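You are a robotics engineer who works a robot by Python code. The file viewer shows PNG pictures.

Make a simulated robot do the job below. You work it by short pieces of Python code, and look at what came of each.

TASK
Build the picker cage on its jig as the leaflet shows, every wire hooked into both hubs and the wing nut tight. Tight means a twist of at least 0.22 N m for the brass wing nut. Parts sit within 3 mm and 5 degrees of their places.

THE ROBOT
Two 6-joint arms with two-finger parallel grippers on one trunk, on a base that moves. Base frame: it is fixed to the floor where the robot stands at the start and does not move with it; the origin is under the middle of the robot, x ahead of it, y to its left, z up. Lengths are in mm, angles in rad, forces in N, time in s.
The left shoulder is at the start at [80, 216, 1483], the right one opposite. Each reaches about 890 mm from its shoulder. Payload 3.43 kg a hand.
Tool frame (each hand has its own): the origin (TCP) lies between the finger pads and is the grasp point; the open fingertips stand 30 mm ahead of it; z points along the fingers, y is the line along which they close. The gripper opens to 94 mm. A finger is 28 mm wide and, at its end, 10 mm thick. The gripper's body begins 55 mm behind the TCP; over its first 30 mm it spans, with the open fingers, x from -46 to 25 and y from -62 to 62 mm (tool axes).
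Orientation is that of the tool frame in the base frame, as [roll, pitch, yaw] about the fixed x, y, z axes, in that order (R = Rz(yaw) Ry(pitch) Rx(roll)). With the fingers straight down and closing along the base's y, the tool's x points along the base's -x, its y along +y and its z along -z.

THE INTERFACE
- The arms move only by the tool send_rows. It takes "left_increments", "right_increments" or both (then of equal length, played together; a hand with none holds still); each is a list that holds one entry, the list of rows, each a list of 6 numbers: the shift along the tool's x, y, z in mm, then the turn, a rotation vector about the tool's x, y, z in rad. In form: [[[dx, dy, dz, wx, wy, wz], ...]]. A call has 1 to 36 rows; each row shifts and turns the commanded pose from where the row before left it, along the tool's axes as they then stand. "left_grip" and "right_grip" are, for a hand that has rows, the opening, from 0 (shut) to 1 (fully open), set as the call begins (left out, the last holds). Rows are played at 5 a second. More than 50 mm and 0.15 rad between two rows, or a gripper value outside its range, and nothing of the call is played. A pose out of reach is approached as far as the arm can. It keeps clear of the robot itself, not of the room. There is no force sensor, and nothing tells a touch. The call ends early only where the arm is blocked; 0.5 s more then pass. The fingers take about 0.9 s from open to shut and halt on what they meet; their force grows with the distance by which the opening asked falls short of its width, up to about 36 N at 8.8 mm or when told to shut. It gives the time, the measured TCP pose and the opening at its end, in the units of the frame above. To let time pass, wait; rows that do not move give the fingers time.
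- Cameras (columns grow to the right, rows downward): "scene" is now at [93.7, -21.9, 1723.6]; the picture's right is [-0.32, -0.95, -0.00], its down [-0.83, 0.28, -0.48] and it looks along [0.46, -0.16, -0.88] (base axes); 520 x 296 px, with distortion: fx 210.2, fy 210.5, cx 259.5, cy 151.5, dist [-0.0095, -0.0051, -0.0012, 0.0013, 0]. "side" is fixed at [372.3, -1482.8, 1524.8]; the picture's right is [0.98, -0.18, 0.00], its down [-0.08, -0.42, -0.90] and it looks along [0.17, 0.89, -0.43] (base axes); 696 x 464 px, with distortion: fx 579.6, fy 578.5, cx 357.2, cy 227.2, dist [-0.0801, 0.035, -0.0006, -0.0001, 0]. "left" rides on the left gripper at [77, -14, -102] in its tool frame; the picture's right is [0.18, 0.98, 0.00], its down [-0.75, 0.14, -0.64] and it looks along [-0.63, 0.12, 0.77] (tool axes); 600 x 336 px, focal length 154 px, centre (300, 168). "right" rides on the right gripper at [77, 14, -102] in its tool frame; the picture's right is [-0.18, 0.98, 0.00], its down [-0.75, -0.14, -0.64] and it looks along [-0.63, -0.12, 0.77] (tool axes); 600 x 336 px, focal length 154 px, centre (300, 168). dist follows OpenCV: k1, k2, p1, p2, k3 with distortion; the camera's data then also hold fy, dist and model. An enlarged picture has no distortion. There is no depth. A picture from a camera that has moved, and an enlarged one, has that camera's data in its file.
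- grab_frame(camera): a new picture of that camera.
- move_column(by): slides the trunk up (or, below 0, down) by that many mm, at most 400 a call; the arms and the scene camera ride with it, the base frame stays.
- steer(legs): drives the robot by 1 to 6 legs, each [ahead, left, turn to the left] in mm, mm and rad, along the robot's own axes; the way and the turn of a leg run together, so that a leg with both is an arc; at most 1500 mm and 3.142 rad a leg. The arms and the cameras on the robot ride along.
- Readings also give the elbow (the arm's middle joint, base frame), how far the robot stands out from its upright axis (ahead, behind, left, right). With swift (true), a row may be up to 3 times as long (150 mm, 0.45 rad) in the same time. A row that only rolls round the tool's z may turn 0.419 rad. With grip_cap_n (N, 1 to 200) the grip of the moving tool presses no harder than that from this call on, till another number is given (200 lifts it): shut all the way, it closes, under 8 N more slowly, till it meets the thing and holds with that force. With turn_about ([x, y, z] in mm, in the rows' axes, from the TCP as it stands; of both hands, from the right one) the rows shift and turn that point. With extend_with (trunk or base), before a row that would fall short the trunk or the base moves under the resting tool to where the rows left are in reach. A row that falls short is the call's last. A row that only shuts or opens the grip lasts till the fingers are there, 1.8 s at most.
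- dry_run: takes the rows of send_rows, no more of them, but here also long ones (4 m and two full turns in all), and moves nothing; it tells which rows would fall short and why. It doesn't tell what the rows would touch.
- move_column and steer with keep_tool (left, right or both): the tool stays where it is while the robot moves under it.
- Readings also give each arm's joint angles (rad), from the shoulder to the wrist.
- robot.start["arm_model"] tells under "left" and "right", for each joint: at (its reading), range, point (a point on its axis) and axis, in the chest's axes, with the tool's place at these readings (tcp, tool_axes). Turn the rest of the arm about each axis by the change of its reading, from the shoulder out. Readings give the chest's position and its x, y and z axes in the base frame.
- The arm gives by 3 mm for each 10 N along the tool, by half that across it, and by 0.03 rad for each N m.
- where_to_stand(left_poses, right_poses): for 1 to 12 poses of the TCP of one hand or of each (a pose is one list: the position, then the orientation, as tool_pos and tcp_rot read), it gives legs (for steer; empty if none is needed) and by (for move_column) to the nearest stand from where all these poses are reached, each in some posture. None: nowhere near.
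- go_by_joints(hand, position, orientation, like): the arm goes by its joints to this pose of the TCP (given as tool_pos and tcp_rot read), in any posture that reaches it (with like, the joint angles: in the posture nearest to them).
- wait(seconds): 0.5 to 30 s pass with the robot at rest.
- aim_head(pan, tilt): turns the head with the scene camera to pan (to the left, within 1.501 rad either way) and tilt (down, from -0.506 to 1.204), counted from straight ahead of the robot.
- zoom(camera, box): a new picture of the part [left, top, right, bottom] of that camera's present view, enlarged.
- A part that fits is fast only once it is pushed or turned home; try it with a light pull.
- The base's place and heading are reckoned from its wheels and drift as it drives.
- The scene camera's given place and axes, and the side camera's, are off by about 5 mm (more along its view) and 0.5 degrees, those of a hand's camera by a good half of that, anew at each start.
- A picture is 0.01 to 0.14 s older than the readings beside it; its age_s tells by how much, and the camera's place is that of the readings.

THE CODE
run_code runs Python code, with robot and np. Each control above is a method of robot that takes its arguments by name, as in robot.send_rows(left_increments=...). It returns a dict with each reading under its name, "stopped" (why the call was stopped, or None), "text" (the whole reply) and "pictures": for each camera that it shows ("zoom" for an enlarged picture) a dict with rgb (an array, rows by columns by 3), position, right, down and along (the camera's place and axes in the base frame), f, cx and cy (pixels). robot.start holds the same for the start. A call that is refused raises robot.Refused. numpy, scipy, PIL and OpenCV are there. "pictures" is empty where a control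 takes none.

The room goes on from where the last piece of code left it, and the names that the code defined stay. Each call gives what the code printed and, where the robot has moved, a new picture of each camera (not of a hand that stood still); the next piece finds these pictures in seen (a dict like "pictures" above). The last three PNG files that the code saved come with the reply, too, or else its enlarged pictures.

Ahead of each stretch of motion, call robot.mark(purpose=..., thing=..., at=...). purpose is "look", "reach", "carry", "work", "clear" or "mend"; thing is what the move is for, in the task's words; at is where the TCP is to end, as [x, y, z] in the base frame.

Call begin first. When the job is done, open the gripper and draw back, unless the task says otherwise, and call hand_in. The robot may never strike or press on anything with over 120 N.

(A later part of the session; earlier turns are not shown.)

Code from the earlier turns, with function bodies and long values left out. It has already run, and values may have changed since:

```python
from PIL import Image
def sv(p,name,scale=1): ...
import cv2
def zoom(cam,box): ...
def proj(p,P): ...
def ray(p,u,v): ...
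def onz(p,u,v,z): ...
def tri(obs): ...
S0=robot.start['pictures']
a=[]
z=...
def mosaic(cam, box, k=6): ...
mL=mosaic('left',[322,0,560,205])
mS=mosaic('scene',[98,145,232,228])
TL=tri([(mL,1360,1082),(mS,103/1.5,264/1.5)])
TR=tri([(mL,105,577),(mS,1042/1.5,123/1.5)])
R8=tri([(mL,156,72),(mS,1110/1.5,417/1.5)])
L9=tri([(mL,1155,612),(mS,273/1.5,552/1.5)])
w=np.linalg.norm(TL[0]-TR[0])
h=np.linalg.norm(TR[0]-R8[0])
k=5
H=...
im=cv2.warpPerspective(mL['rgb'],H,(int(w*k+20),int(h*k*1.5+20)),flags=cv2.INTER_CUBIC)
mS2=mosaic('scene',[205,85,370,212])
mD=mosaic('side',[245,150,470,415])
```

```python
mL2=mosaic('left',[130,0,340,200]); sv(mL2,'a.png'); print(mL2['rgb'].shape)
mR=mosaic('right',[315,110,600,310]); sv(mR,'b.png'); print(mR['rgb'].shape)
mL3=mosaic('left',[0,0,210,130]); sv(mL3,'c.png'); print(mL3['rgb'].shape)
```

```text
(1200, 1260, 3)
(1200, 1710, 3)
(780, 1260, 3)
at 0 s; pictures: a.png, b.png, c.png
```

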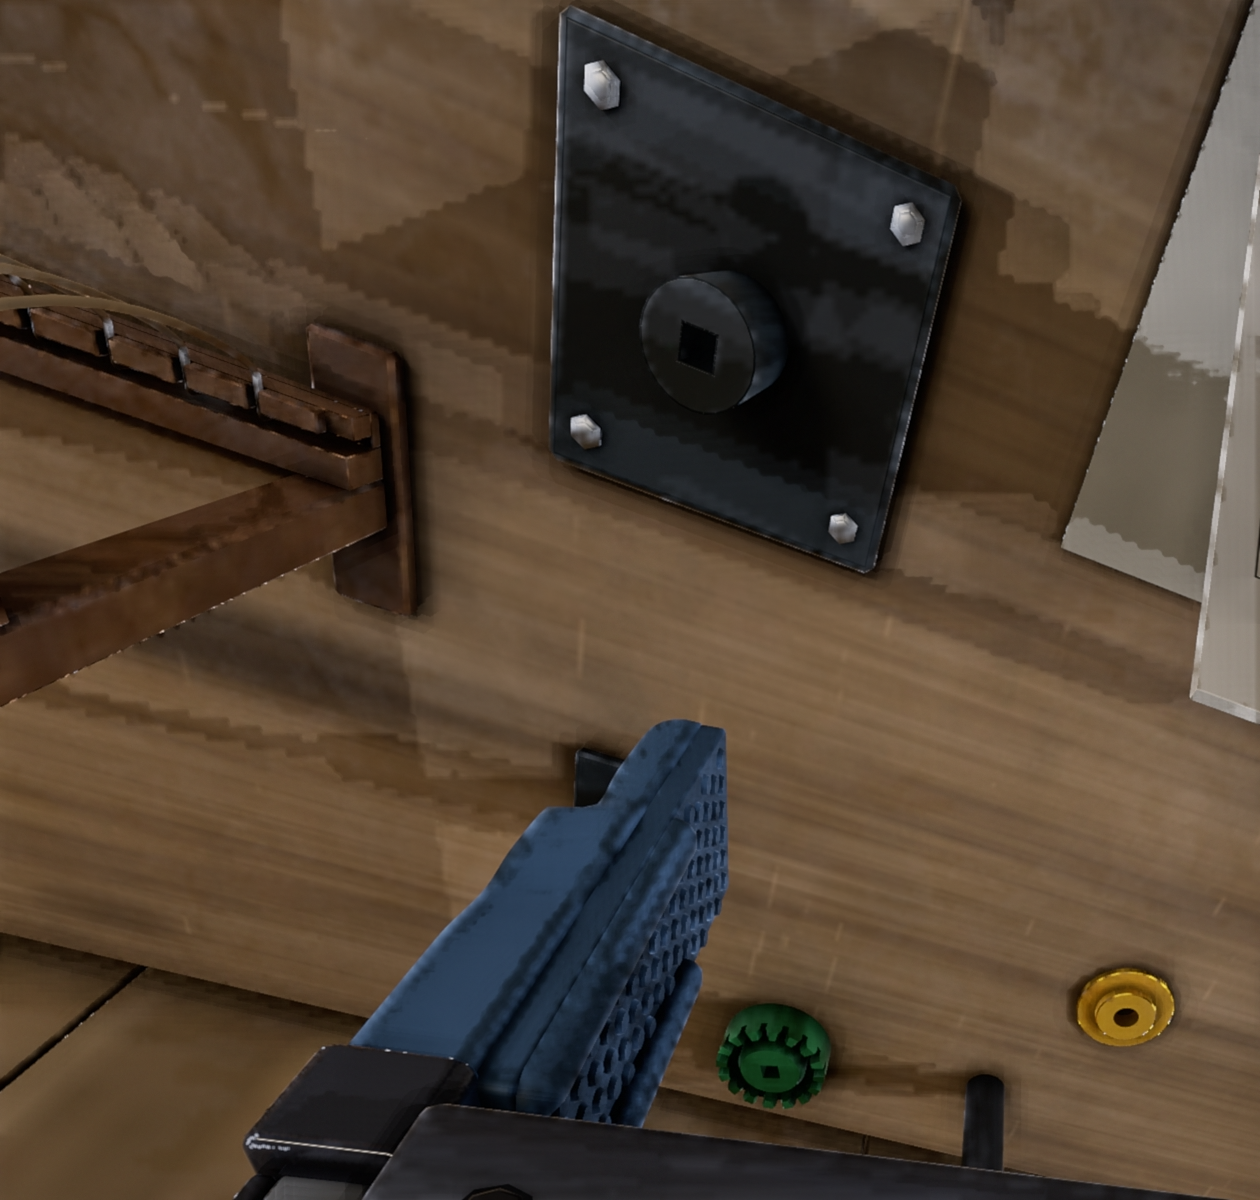

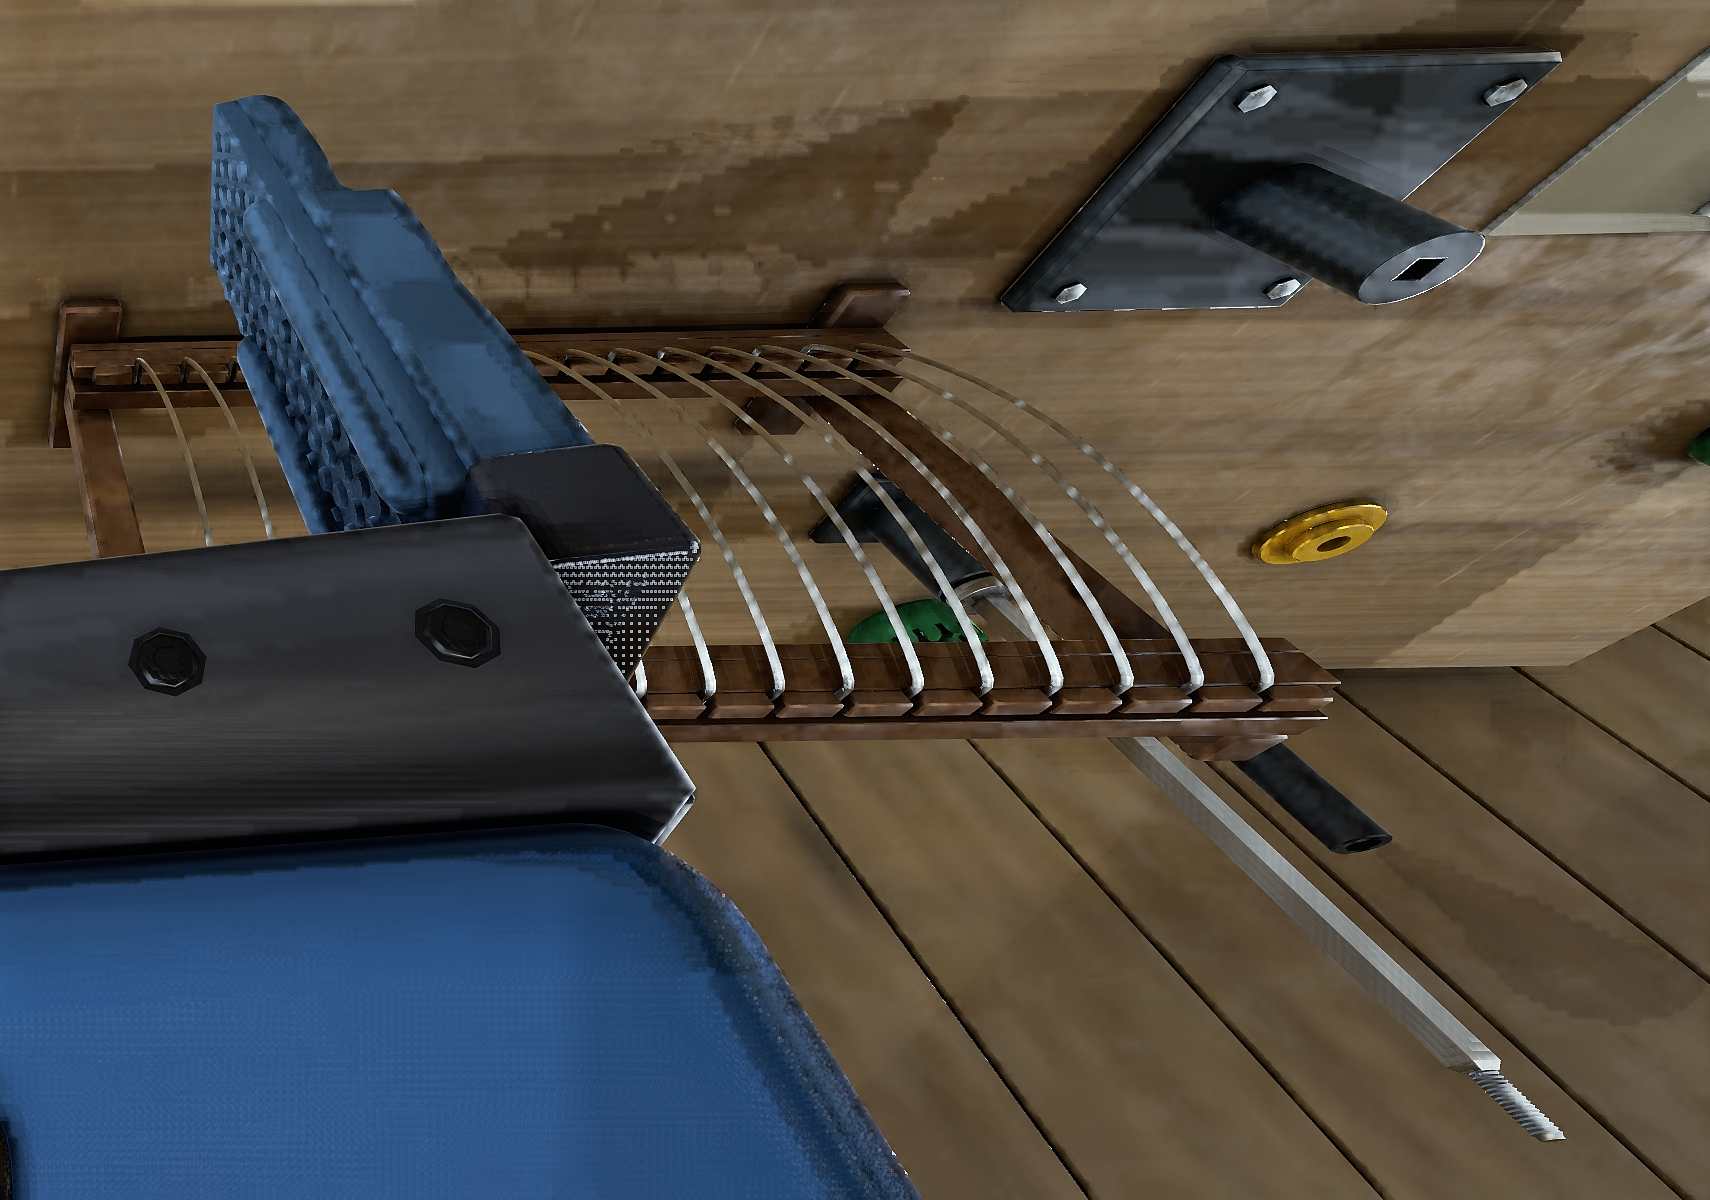

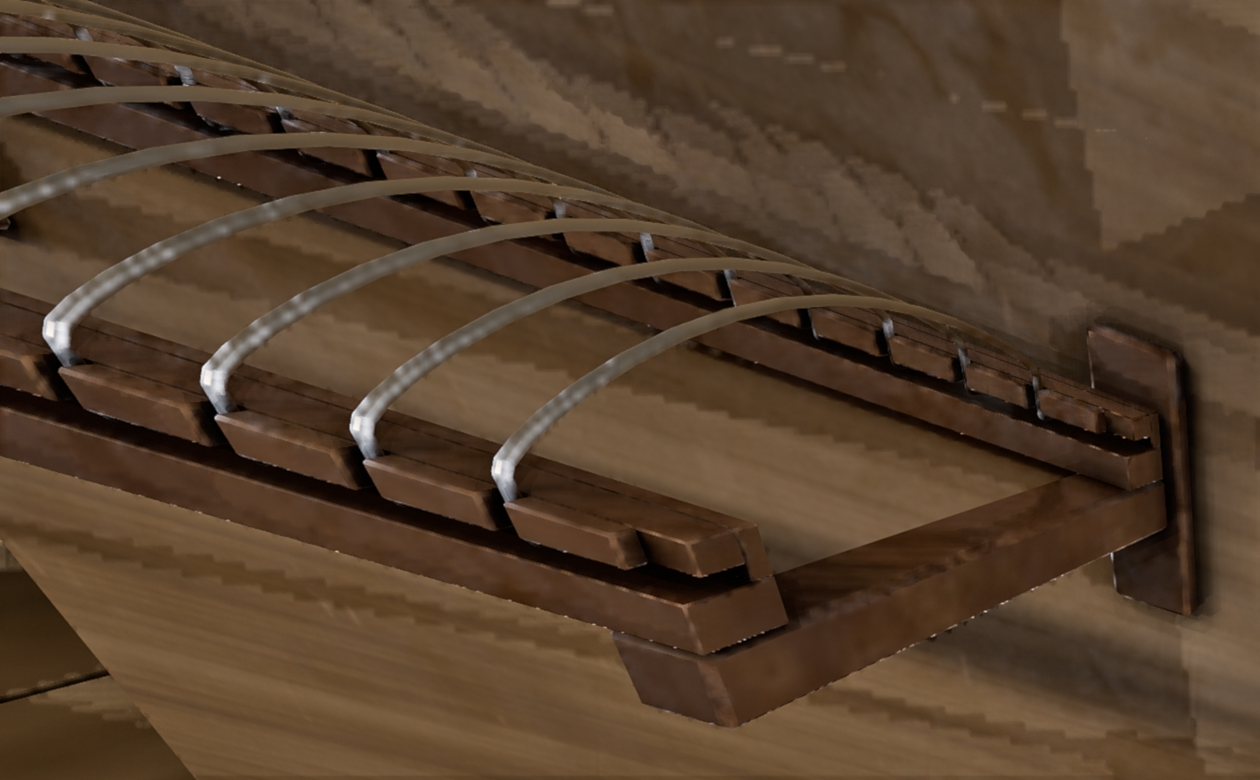

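```python
from scipy.optimize import least_squares
from scipy.spatial.transform import Rotation as Rot
for m,n in ((mL,'left'),(mL2,'left'),(mL3,'left'),(mR,'right'),(mS,'scene'),(mS2,'scene'),(mD,'side')): m['cam']=n
CAL={n:np.zeros(6) for n in ('left','right','scene','side')}
def corr(p,c=None):
    c=CAL[p['cam']] if c is None else c
    R=np.array([p['right'],p['down'],p['along']],float).T
    u,s,vt=np.linalg.svd(R);R=u@vt
    q={k:v for k,v in p.items()}
    q['position']=np.array(p['position'],float)+R@c[:3]
    R2=R@Rot.from_rotvec(c[3:]).as_matrix()
    q['right'],q['down'],q['along']=R2.T
    return q
np.set_printoptions(precision=4,suppress=True); print(mL2['right'],mL2['position'],mD['right'],mD['along']); np.set_printoptions(precision=2,suppress=True)
s=1/1.5
OBS={
'jig':[(mS2,415*s,711*s),(mD,413.5,562),(mL2,698,347),(mR,1421,269)],
'b_nl':[(mS2,341*s,847*s),(mD,316,613),(mL2,906,222),(mR,1506,93)],
'b_nr':[(mS2,521*s,818*s),(mD,300,719),(mL2,600,83),(mR,1259,98)],
'b_fl':[(mS2,319*s,685*s),(mL2,842,527),(mR,1283,289)],
'b_fr':[(mS2,491*s,659*s),(mL2,584,431),(mR,1072,294)],
'sp_top':[(mS2,372*s,95*s),(mD,921,84),(mR,1552,1137)],
'hubA':[(mS2,220*s,265*s),(mD,1160,557),(mL2,770,1071)],
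'hubB':[(mS,592*s,73*s),(mD,734,272)],
'cap':[(mD,925,419),(mL2,1126,1017),(mR,1333,543)],
'sleeve':[(mD,1124,215),(mR,1365,844)],
'nut':[(mS2,291*s,1043*s),(mD,111,580)],
'TL':[(mL,1360,1082),(mS,103*s,264*s)],'TR':[(mL,105,577),(mS,1042*s,123*s)],'R8':[(mL,156,72),(mS,1110*s,417*s)],'L9':[(mL,1155,612),(mS,273*s,552*s)],
'tab_fl':[(mD,1131,210),(mR,1571,665)],
'leafbase':[(mL2,1063,546),(mS2,175*s,753*s),(mD,491,552)],
}
def BA(OBS,verbose=True,sig=1.0):
    names=list(OBS); cams=list(CAL)
    X0=np.array([tri([(corr(p),u,v) for p,u,v in OBS[n]])[0] for n in names])
    pri={'left':[2,2,3,.004,.004,.004],'right':[2,2,3,.004,.004,.004],'scene':[4,4,7,.007,.007,.007],'side':[4,4,7,.007,.007,.007]}
    def res(x):
        c={n:x[6*i:6*i+6] for i,n in enumerate(cams)};X=x[24:].reshape(-1,3);r=[];cache={}
        for n,P in zip(names,X):
            for p,u,v in OBS[n]:
                if id(p) not in cache: cache[id(p)]=corr(p,c[p['cam']])
                r+=list((proj(cache[id(p)],P)[0]-[u,v])/sig)
        for n in cams: r+=list(c[n]/pri[n])
        return np.array(r)
    so=least_squares(res,np.r_[np.concatenate([CAL[n] for n in cams]),X0.ravel()],x_scale=np.r_[[1,1,1,.002,.002,.002]*4,np.ones(X0.size)])
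    c={n:so.x[6*i:6*i+6] for i,n in enumerate(cams)};X=dict(zip(names,so.x[24:].reshape(-1,3)))
    if verbose:
        for n in cams: print(n,c[n][:3],np.degrees(c[n][3:]))
        for n in names: print(n,X[n],[np.round(proj(corr(p,c[p['cam']]),X[n])[0]-[u,v],1).tolist() for p,u,v in OBS[n]])
    return c,X
c,X=BA(OBS); CAL.update(c)
```

```text
[-0.1836  0.983  -0.002 ] [ 455.6  -26.6 1178. ] [ 0.9831 -0.1832  0.    ] [ 0.1655  0.888  -0.4291]
left [-1.24  0.77  0.83] [-0.24  0.08  0.07]
right [ 0.99 -2.25 -1.26] [ 0.14 -0.22  0.02]
scene [ 1.74 -0.17 -6.13] [-0.01  0.04 -0.08]
side [ 4.53 -1.68  1.14] [-0.27 -0.21 -0.21]
jig [ 504.88 -122.58  818.34] [[0.0, 0.1], [0.3, -0.9], [-0.2, 0.1], [-0.2, -0.8]]
b_nl [463.51 -65.81 765.36] [[1.0, 0.1], [0.6, 0.3], [0.1, 0.3], [0.4, -0.4]]
b_nr [ 447.69 -164.22  765.68] [[0.4, 0.3], [-0.3, 0.2], [0.4, -0.2], [-0.0, 1.0]]
b_fl [562.44 -81.46 765.03] [[0.3, 0.0], [-0.1, 0.4], [0.1, -0.4]]
b_fr [ 546.65 -180.14  765.7 ] [[0.1, -0.4], [0.0, -0.0], [0.0, -0.2]]
sp_top [ 718.93 -177.41 1051.49] [[0.4, 0.2], [0.3, -0.3], [0.1, -0.3]]
hubA [ 864.28 -103.86  778.48] [[-0.2, 0.1], [0.4, -0.4], [-0.1, -0.8]]
hubB [732.7  281.8  777.46] [[0.2, 0.7], [0.4, -0.3]]
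cap [799.43 100.71 761.19] [[-1.5, 1.8], [0.6, 1.2], [-0.2, 1.5]]
sleeve [879.22  28.24 901.29] [[-0.0, -0.1], [-0.0, -0.0]]
nut [369.27  -9.49 762.58] [[0.0, 0.1], [0.1, -0.0]]
TL [562.1  423.26 990.26] [[-0.0, 0.1], [0.1, 0.3]]
TR [498.92  25.95 990.7 ] [[-0.0, -0.0], [-0.1, -0.1]]
R8 [413.22  40.75 834.81] [[-0.0, -0.0], [-0.1, -0.0]]
L9 [476.17 436.65 838.66] [[-0.0, -0.2], [-0.3, -0.4]]
tab_fl [1005.21  394.42  753.19] [[-0.1, -0.5], [-0.2, -0.3]]
leafbase [555.76   9.07 751.31] [[-0.5, -0.6], [-1.8, -1.0], [-0.1, 0.2]]
at 0 s; pictures: none, as the robot has not moved
```

```python
from PIL import ImageDraw
def crop(p,box,k=4,pts=None,lines=None,step=None,gamma=1.0):
    l,t,r,b=[int(x) for x in box]
    im=Image.fromarray(p['rgb']).crop((l,t,r,b)).resize((int((r-l)*k),int((b-t)*k)),Image.BICUBIC)
    if gamma!=1: im=Image.fromarray((255*(np.asarray(im)/255.)**gamma).astype(np.uint8))
    d=ImageDraw.Draw(im)
    f=lambda q:((q[0]-l+.5)*k-.5,(q[1]-t+.5)*k-.5)
    step=step or (10 if k>=4 else 20 if k>=2 else 50)
    for x in range((l//step+1)*step,r,step):
        X_=f((x,0))[0]; d.line([(X_,0),(X_,6)],fill=(255,255,0)); d.text((X_-8,7),str(x),fill=(255,255,0))
    for y in range((t//step+1)*step,b,step):
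        Y_=f((0,y))[1]; d.line([(0,Y_),(6,Y_)],fill=(255,255,0)); d.text((8,Y_-5),str(y),fill=(255,255,0))
    if lines is not None:
        for L in lines:
            q=proj(corr(p),L); d.line([f(a) for a in q],fill=(255,0,255),width=1)
    if pts is not None:
        for a in proj(corr(p),pts):
            x,y=f(a); d.ellipse([x-2,y-2,x+2,y+2],outline=(255,0,0))
    return im
def sheet(ims,name,cols=None):
    cols=cols or len(ims); rows=[ims[i:i+cols] for i in range(0,len(ims),cols)]
    W=max(sum(i.width+4 for i in r) for r in rows);H=sum(max(i.height for i in r)+4 for r in rows)
    o=Image.new('RGB',(W,H));y=0
    for r in rows:
        x=0
        for i in r: o.paste(i,(x,y));x+=i.width+4
        y+=max(i.height for i in r)+4
    o.save(name)
sheet([crop(mD,[1080,515,1240,650],5,gamma=.7),crop(mD,[665,240,805,345],5,gamma=.7),crop(mL2,[705,995,840,1120],5,gamma=.7),crop(mS,[345,10,455,95],7,gamma=.7)],'a.png',2)
sheet([crop(mD,[880,70,960,170],6),crop(mD,[820,540,990,750],4,gamma=.7),crop(mR,[1420,1020,1590,1160],4),crop(mS2,[215,220,315,330],6,gamma=.7)],'b.png',2)
sheet([crop(mD,[520,880,660,1100],4,gamma=.7),crop(mD,[500,1290,660,1500],4,gamma=.7),crop(mD,[50,535,170,625],5),crop(mD,[850,395,985,475],5)],'c.png',2)
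```

```text
at 0 s; pictures: a.png, b.png, c.png
```

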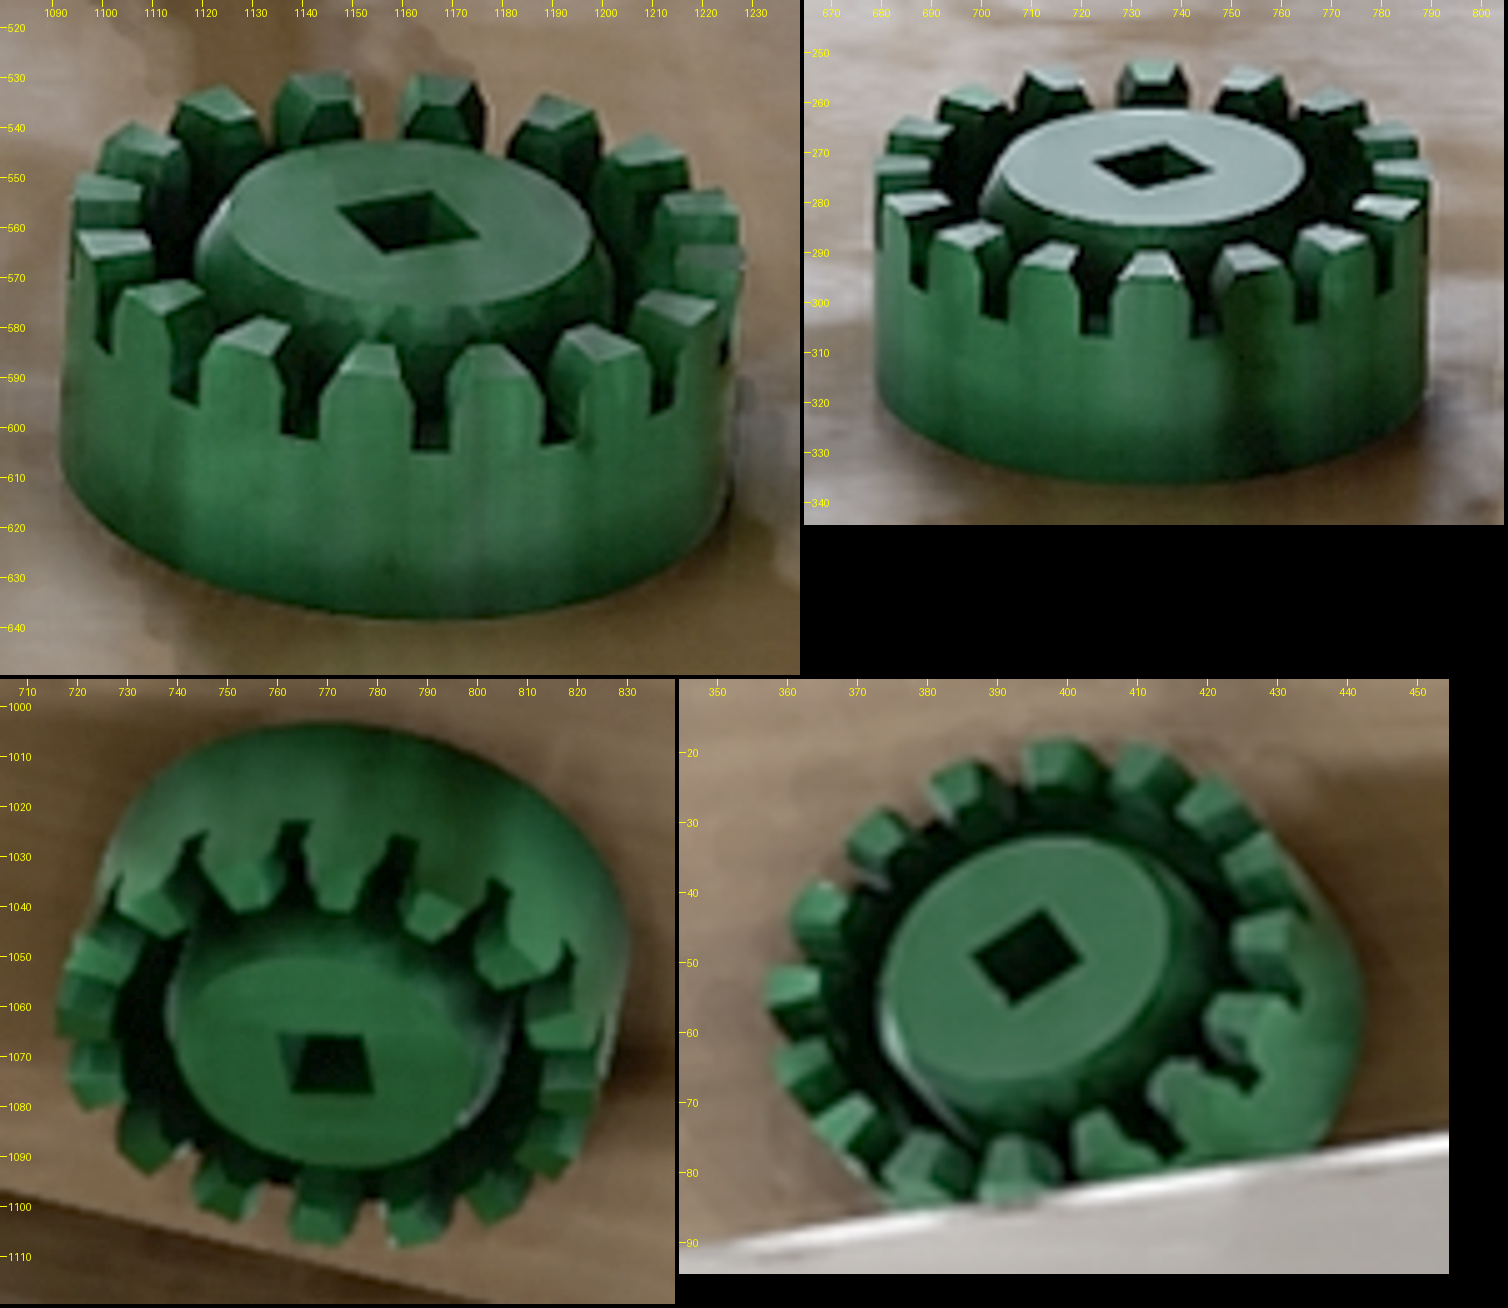

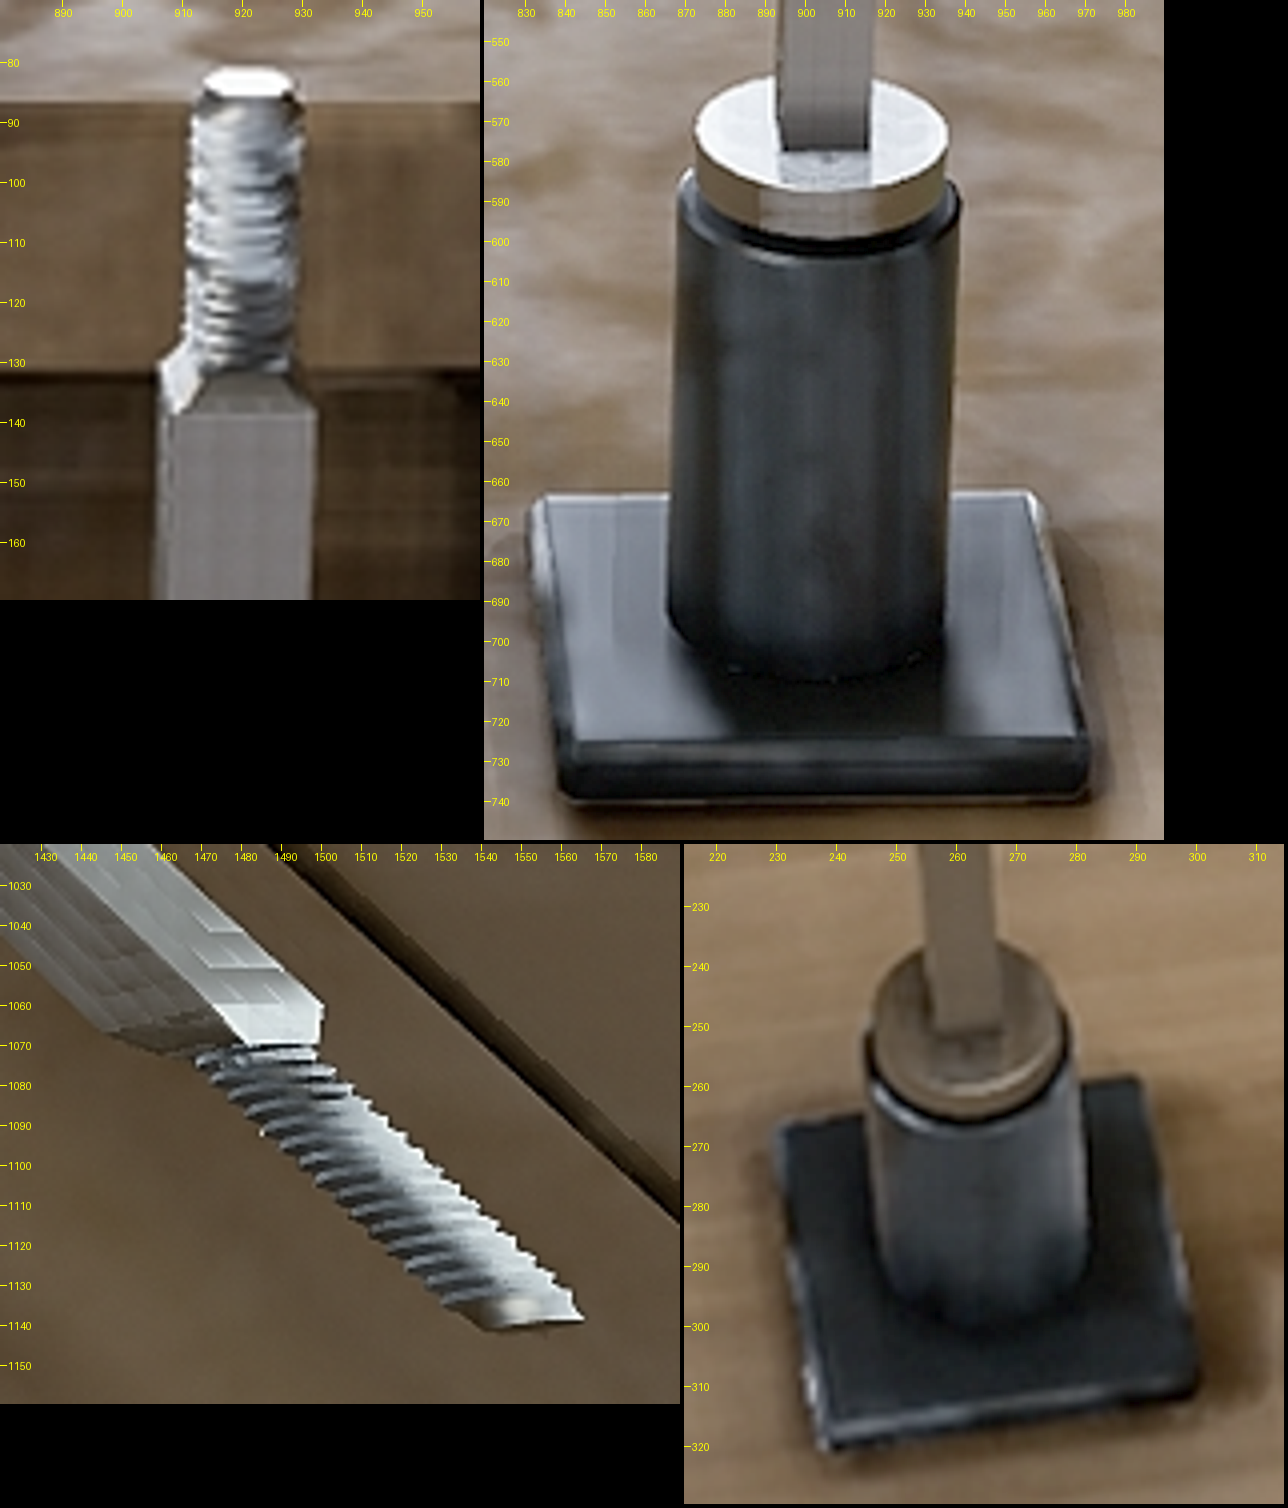

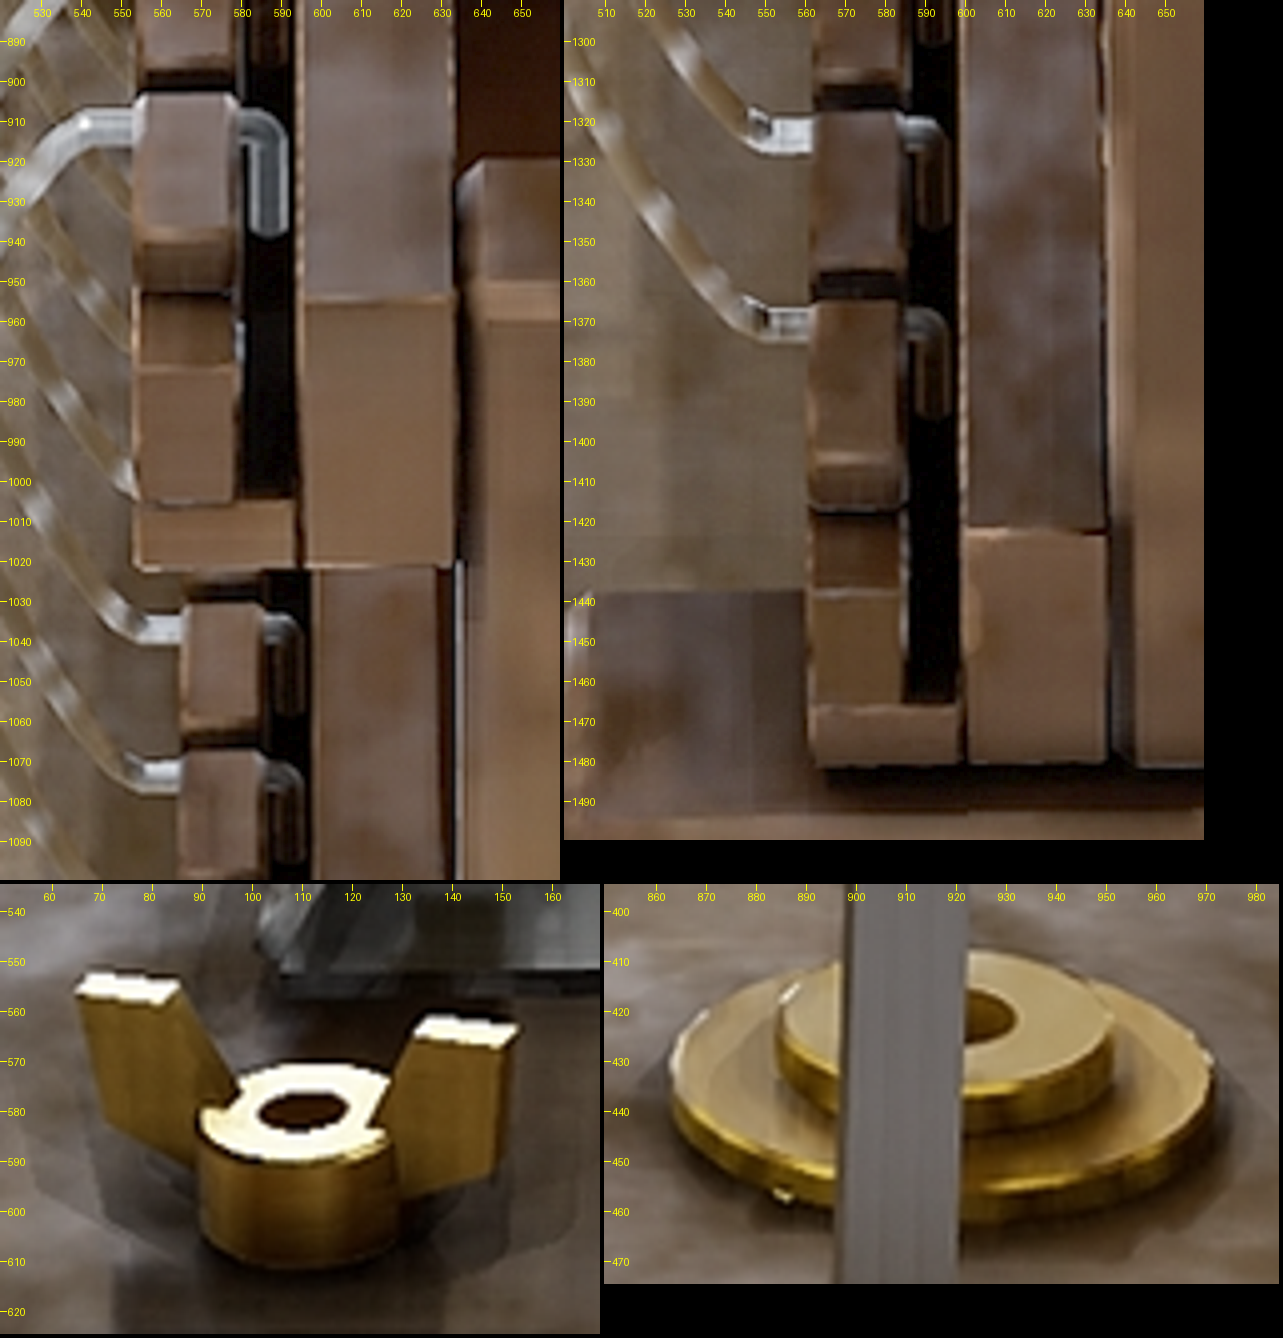

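```python
def onplane(p,u,v,P0,n):
    o,d=ray(corr(p),u,v); n=np.array(n,float); return o+d*((np.array(P0)-o)@n)/(d@n)
def oz(p,u,v,z): return onplane(p,u,v,[0,0,z],[0,0,1])
def T3(*obs): return tri([(corr(p),u,v) for p,u,v in obs])
def sq(pts):
    P=np.array(pts)[:,:2];c=P.mean(0);d=P-c;z=(d[:,0]+1j*d[:,1]);a=np.angle((z**4).sum())/4+np.pi/4
    a=(np.degrees(a)+45)%90-45
    return c,round(a,1),round(np.abs(z).mean()*2**.5,2)
print('hubA',sq([oz(mD,*q,778) for q in [(1146.8,556),(1166.3,552.5),(1175.5,562),(1156,565.5)]]),sq([oz(mL2,*q,778) for q in [(760,1065.5),(777,1065.7),(779.3,1077.7),(762.5,1077.3)]]))
print('hubB',sq([oz(mD,*q,778) for q in [(722.3,271.8),(737,268.2),(746.8,273.6),(731.8,277.5)]]),sq([oz(mS,*q,778) for q in [(386.3,49),(396.7,42.3),(402.2,49.5),(392.2,56.7)]]))
print('jig',sq([oz(mL2,*q,818) for q in [(682,319),(718,334),(714,375),(679,361)]]))
cD=corr(mD)
def mmpx(P): return (np.array(P)-cD['position'])@cD['along']/cD['f']
for n,P,ws in (('hubA',X['hubA'],[135,72.5,83,7,13]),('spindle',X['sp_top'],[18,23]),('collar',[718,-177,820],[63,71,22]),('cap',X['cap'],[109,68,22]),('sleeve',X['sleeve'],[50,26]),('nut',X['nut'],[40,18,88]),('jig',X['jig'],[80,24])):
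    print(n,np.array(ws)*mmpx(P))
def zon(p,u,v,xy,off=0):
    c=corr(p); n=np.r_[np.array(xy[:2])-c['position'][:2],0];n/=np.linalg.norm(n)
    return onplane(p,u,v,np.r_[xy[:2],0]-n*off,n)
print('hubA bottom',zon(mD,1162,638.5,X['hubA'],31),'notch bottom',zon(mD,1165.5,604.5,X['hubA'],31),'tooth top',zon(mD,1154,589,X['hubA'],31),'chamfer',zon(mD,1162,595,X['hubA'],31))
sp=X['sp_top']
print('shoulder',zon(mD,920,139,sp,5),zon(mD,920,132,sp,3),'collar top',zon(mD,904,572.5,sp),zon(mD,904,587.5,sp,14),'collar bot',zon(mD,904,599,sp,14),'stand base',zon(mD,903,709,sp,15.5))
print('sleeve bot',zon(mD,1108,495,X['sleeve'],12))
print('cap',zon(mD,917,463,X['cap'],27.5),zon(mD,917,454,X['cap'],27.5),zon(mD,917,444,X['cap'],17),zon(mD,917,434,X['cap'],17))
print('nut',zon(mD,110,612,X['nut'],9),zon(mD,110,590,X['nut'],9),T3((mD,75,555.5),(mS2,283*s,1075*s)),T3((mD,143,564),(mS2,294*s,1003*s)))
# rack
print('rack',T3((mD,596,954),(mS2,1397*s,289*s)),T3((mD,596,383),(mL3,686,603),(mR,1328,717)))
sheet([crop(mS2,[390,220,560,420],5,gamma=.7),crop(mS2,[790,160,950,380],5,gamma=.7)],'a.png')
sheet([crop(mD,[440,370,700,900],3,gamma=.7),crop(mD,[440,880,700,1420],3,gamma=.7)],'b.png')
```

```text
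hubA (array([ 864.17, -105.45]), np.float64(8.8), np.float64(10.39)) (array([ 865.92, -104.03]), np.float64(9.0), np.float64(10.01))
hubB (array([732.2 , 278.97]), np.float64(22.9), np.float64(10.05)) (array([732.49, 282.1 ]), np.float64(23.7), np.float64(10.05))
jig (array([ 505.01, -122.53]), np.float64(-8.4), np.float64(11.2))
hubA [64.6  34.69 39.72  3.35  6.22]
spindle [7.52 9.6 ]
collar [28.17 31.75  9.84]
cap [57.89 36.12 11.68]
sleeve [24.9  12.95]
nut [19.27  8.67 42.39]
jig [36.12 10.84]
hubA bottom [ 857.23 -134.25  750.92] notch bottom [ 857.68 -134.41  769.23] tooth top [ 852.15 -132.45  776.98] chamfer [ 855.85 -133.76  774.13]
shoulder [ 717.91 -182.31 1028.83] [ 718.31 -180.35 1031.21] collar top [ 718.82 -177.38  821.18] [ 715.49 -190.98  821.  ] collar bot [ 715.67 -191.02  815.24] stand base [ 716.53 -192.8   759.94]
sleeve bot [876.27  16.57 751.57]
cap [789.85  74.8  749.42] [789.69  74.84 754.66] [792.19  85.04 755.48] [792.01  85.09 761.31]
nut [367.62 -18.5  750.01] [368.44 -18.5  761.9 ] (array([352.47,  -1.14, 772.85]), [0.63, 0.63]) (array([385.36, -16.91, 773.79]), [0.44, 0.44])
rack (array([ 504.22, -657.95,  962.93]), [0.37, 0.37]) (array([ 566.69, -259.49,  962.98]), [0.83, 1.26, 0.62])
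at 0 s; pictures: a.png, b.png
```

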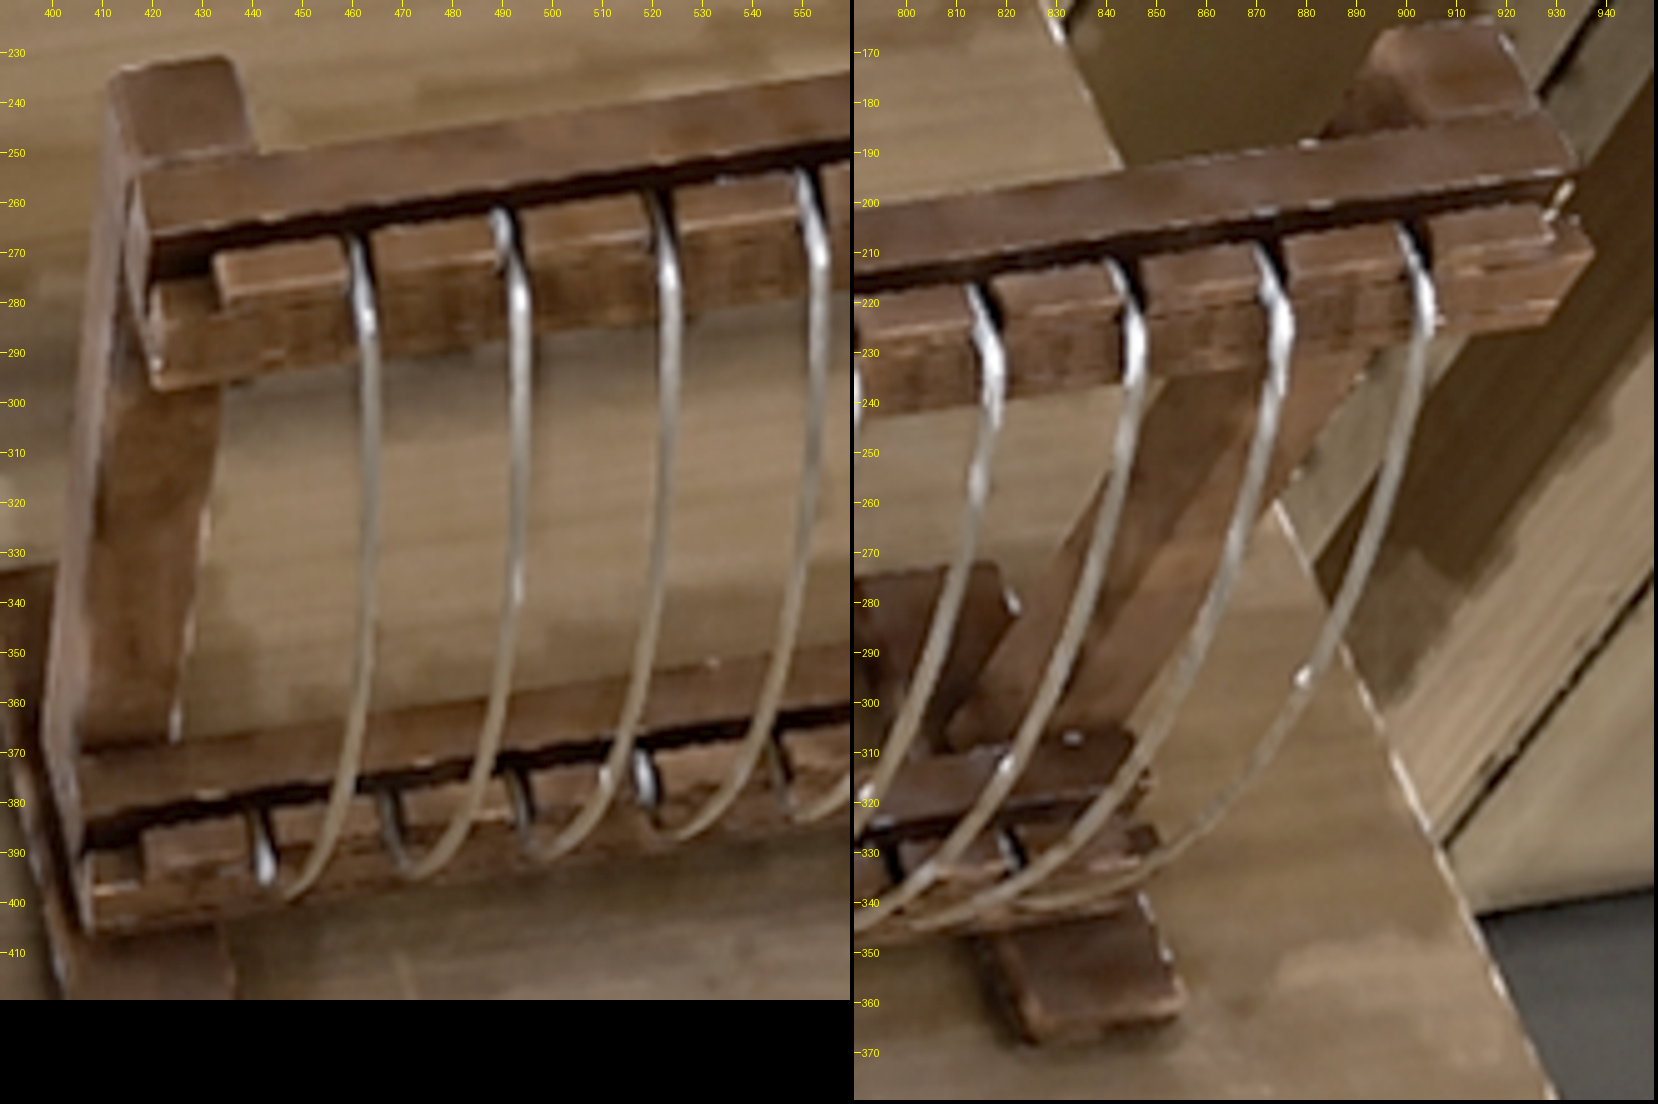

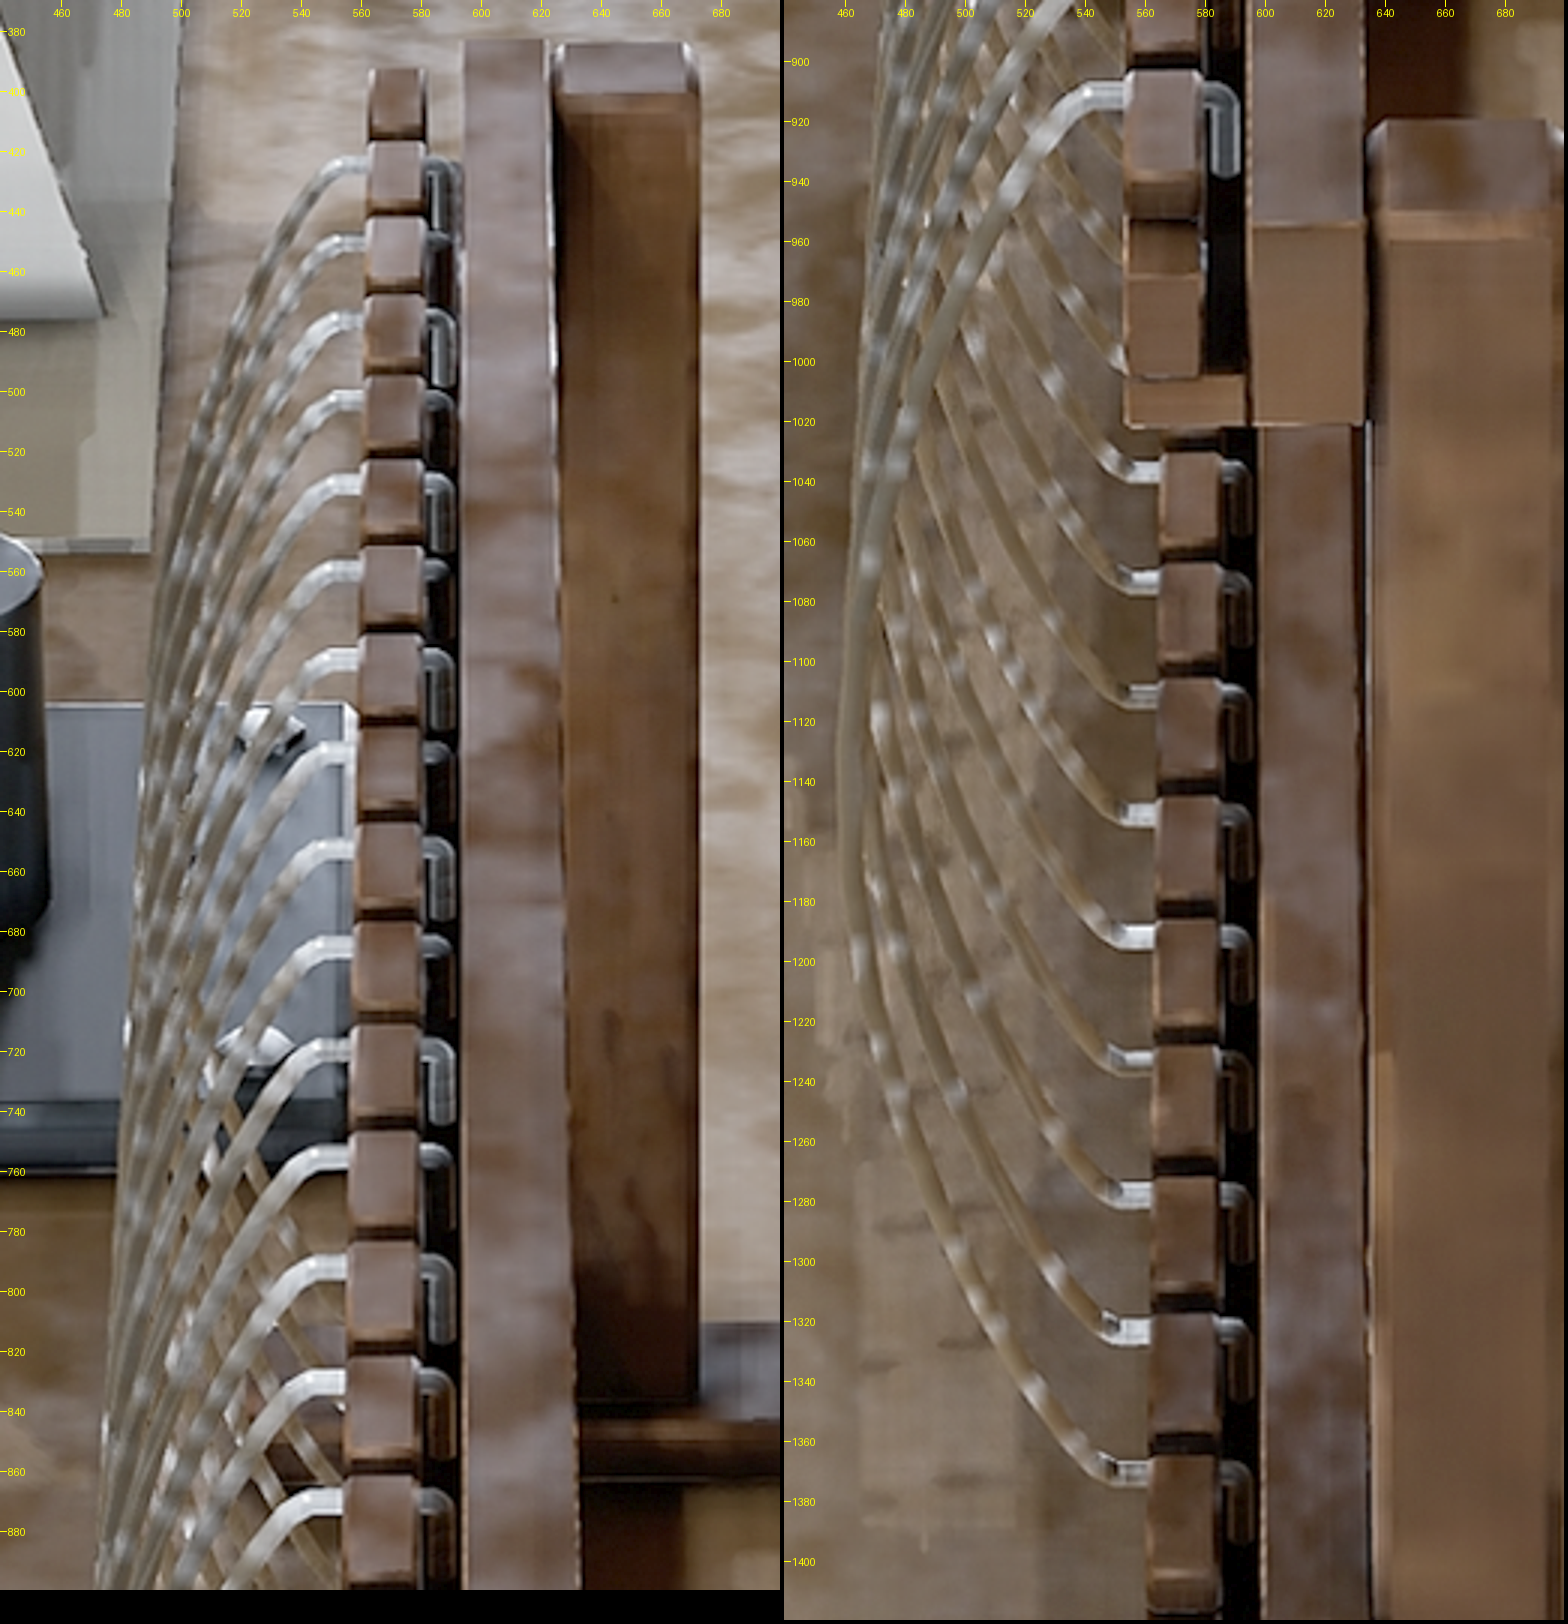

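```python
th=np.radians(-9.0); U=np.array([np.cos(th),np.sin(th),0]);V=np.array([-np.sin(th),np.cos(th),0]);Z=np.array([0,0,1.])
J=X['jig'].copy()
def uvz(P): P=np.array(P)-[J[0],J[1],0]; return np.array([P@U,P@V,P@Z])
w15=T3((mD,540,911),(mS2,904,223)); w0=T3((mD,552,424),(mS2,463,282),(mL3,504,468),(mR,1267,680)); print(w15,w0,uvz(w15[0]),uvz(w0[0]))
pts=[(586.5,938),(586.5,911),(540,911),(532,917),(517,941),(499,971),(480,1020),(468,1070),(461,1130),(465,1198),(477,1245),(497,1293),(523,1343),(548,1371),(591.5,1371),(591.5,1394)]
Wp=np.array([uvz(onplane(mD,*q,w15[0],V)) for q in pts]);print(Wp)
print([uvz(onplane(mD,*q,w15[0],V)) for q in [(553,903),(579,903),(594,903),(582,930),(591,930)]])
print(uvz(X['sp_top']),uvz(X['hubA']),uvz(X['hubB']),uvz(X['cap']),uvz(X['sleeve']),uvz(X['nut']),uvz(X['TR']),uvz(X['leafbase']),uvz(X['tab_fl']))
print('table near edge',uvz(oz(mD,144,218,751)),uvz(oz(mD,10,620,751)))
# arm model
AM=robot.start['arm_model']
def fk(h,q,chest=None,full=False):
    m=AM[h];R=np.eye(3);t=np.zeros(3);pts=[]
    for i in range(7):
        a=np.array(m['axis'][i]);p=np.array(m['point'][i]);pts.append(R@p+t)
        if not a.any(): continue
        Ri=Rot.from_rotvec(a/np.linalg.norm(a)*(q[i]-m['at'][i])).as_matrix()
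        t=R@(p-Ri@p)+t;R=R@Ri
    c=np.array(robot.start['chest position']) if chest is None else np.array(chest)
    P=R@np.array(m['tcp'])+t+c;Rt=R@np.array(m['tool_axes']).T
    return (P,Rt,np.array(pts)+c) if full else (P,Rt)
for h in ('left','right'): print(fk(h,robot.start[h+'_joint angles'],full=True))
```

```text
(array([ 490.37, -626.64,  958.12]), [1.56, 1.56]) (array([ 545.63, -286.01,  958.71]), [0.27, 0.63, 1.35, 0.55]) [  64.52 -500.12  958.12] [  65.81 -155.04  958.71]
[[  79.82 -500.12  949.11]
 [  79.92 -500.12  958.8 ]
 [  65.92 -500.12  958.98]
 [  63.47 -500.12  956.86]
 [  58.8  -500.12  948.31]
 [  53.13 -500.12  937.52]
 [  46.95 -500.12  919.65]
 [  42.83 -500.12  901.11]
 [  40.09 -500.12  878.45]
 [  40.67 -500.12  852.19]
 [  44.01 -500.12  833.66]
 [  49.94 -500.12  814.4 ]
 [  57.88 -500.12  793.98]
 [  65.76 -500.12  782.34]
 [  79.84 -500.12  782.1 ]
 [  79.75 -500.12  772.57]]
[array([  69.87, -500.12,  961.78]), array([  77.69, -500.12,  961.68]), array([  82.2 , -500.12,  961.62]), array([  78.49, -500.12,  952.  ]), array([  81.21, -500.12,  951.97])]
[ 219.99  -20.67 1051.49] [352.04  74.71 778.48] [161.76 435.04 777.46] [256.   266.61 761.19] [346.13 207.52 901.29] [-151.63   90.48  762.58] [-29.13 145.76 990.7 ] [ 29.66 137.99 751.31] [413.29 588.9  753.19]
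table near edge [-195.82  591.14  751.  ] [-198.29   72.33  751.  ]
(array([ 531.45,  -11.23, 1077.38]), array([[-1., -0.,  0.],
       [-0.,  1., -0.],
       [-0., -0., -1.]]), array([[  79.2 ,  216.3 , 1584.3 ],
       [  79.2 ,  216.3 , 1482.4 ],
       [ 124.87,  193.3 , 1386.43],
       [ 260.54,  125.04, 1179.83],
       [ 356.77,   76.61, 1189.92],
       [ 531.06,  -11.04, 1282.38],
       [ 531.26,  -11.13, 1212.38]]))
(array([ 258.14, -696.25, 1028.15]), array([[-1.,  0., -0.],
       [-0.,  1.,  0.],
       [ 0.,  0., -1.]]), array([[  79.2 , -215.  , 1584.3 ],
       [  79.2 , -215.  , 1482.5 ],
       [  96.56, -261.67, 1385.88],
       [ 148.64, -401.61, 1177.31],
       [ 186.17, -502.72, 1171.08],
       [ 258.28, -696.63, 1233.15],
       [ 258.23, -696.5 , 1163.15]]))
at 0 s; pictures: none, as the robot has not moved
```

```python
mG=mosaic('side',[105,150,235,350]); mG['cam']='side'
def tool(h,r=None):
    r=r or LAST; return np.array(r[h+'_tool_pos'],float),Rot.from_euler('xyz',r[h+'_tcp_rot']).as_matrix()
LAST=robot.start
P,R=tool('right')
def box(x0,x1,y0,y1,z0,z1):
    c=np.array([[x,y,z] for x in (x0,x1) for y in (y0,y1) for z in (z0,z1)])
    return [c[[i,j]] for i in range(8) for j in range(i) if bin(i^j).count('1')==1]
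L=box(-14,14,-57,-47,0,30)+box(-46,25,-62,62,-85,-55)+[np.array([[77,14,-102],[0,0,0]]),np.array([[0,0,-205],[0,0,30]])]
crop(mG,[0,0,mG['rgb'].shape[1],mG['rgb'].shape[0]],1.2,lines=[l@R.T+P for l in L],gamma=.7).save('a.png')
fD=robot.grab_frame(camera='side')['pictures']['side'];fD['cam']='side'
circ=lambda c,r,n=48:np.array([[c[0]+r*np.cos(a),c[1]+r*np.sin(a),c[2]] for a in np.linspace(0,2*np.pi,n+1)])
crop(fD,[0,0,348,464],3,lines=[np.array([[0,0,0],[0,0,1500]]),circ([0,0,751],100),circ([0,0,300],300),circ([0,0,1000],100)],gamma=.7).save('b.png')
mG2=mosaic('side',[265,40,345,165]); mG2['cam']='side'; crop(mG2,[0,0,mG2['rgb'].shape[1],mG2['rgb'].shape[0]],1.5,gamma=.7).save('c.png')
```

```text
at 0 s; pictures: a.png, b.png, c.png
```

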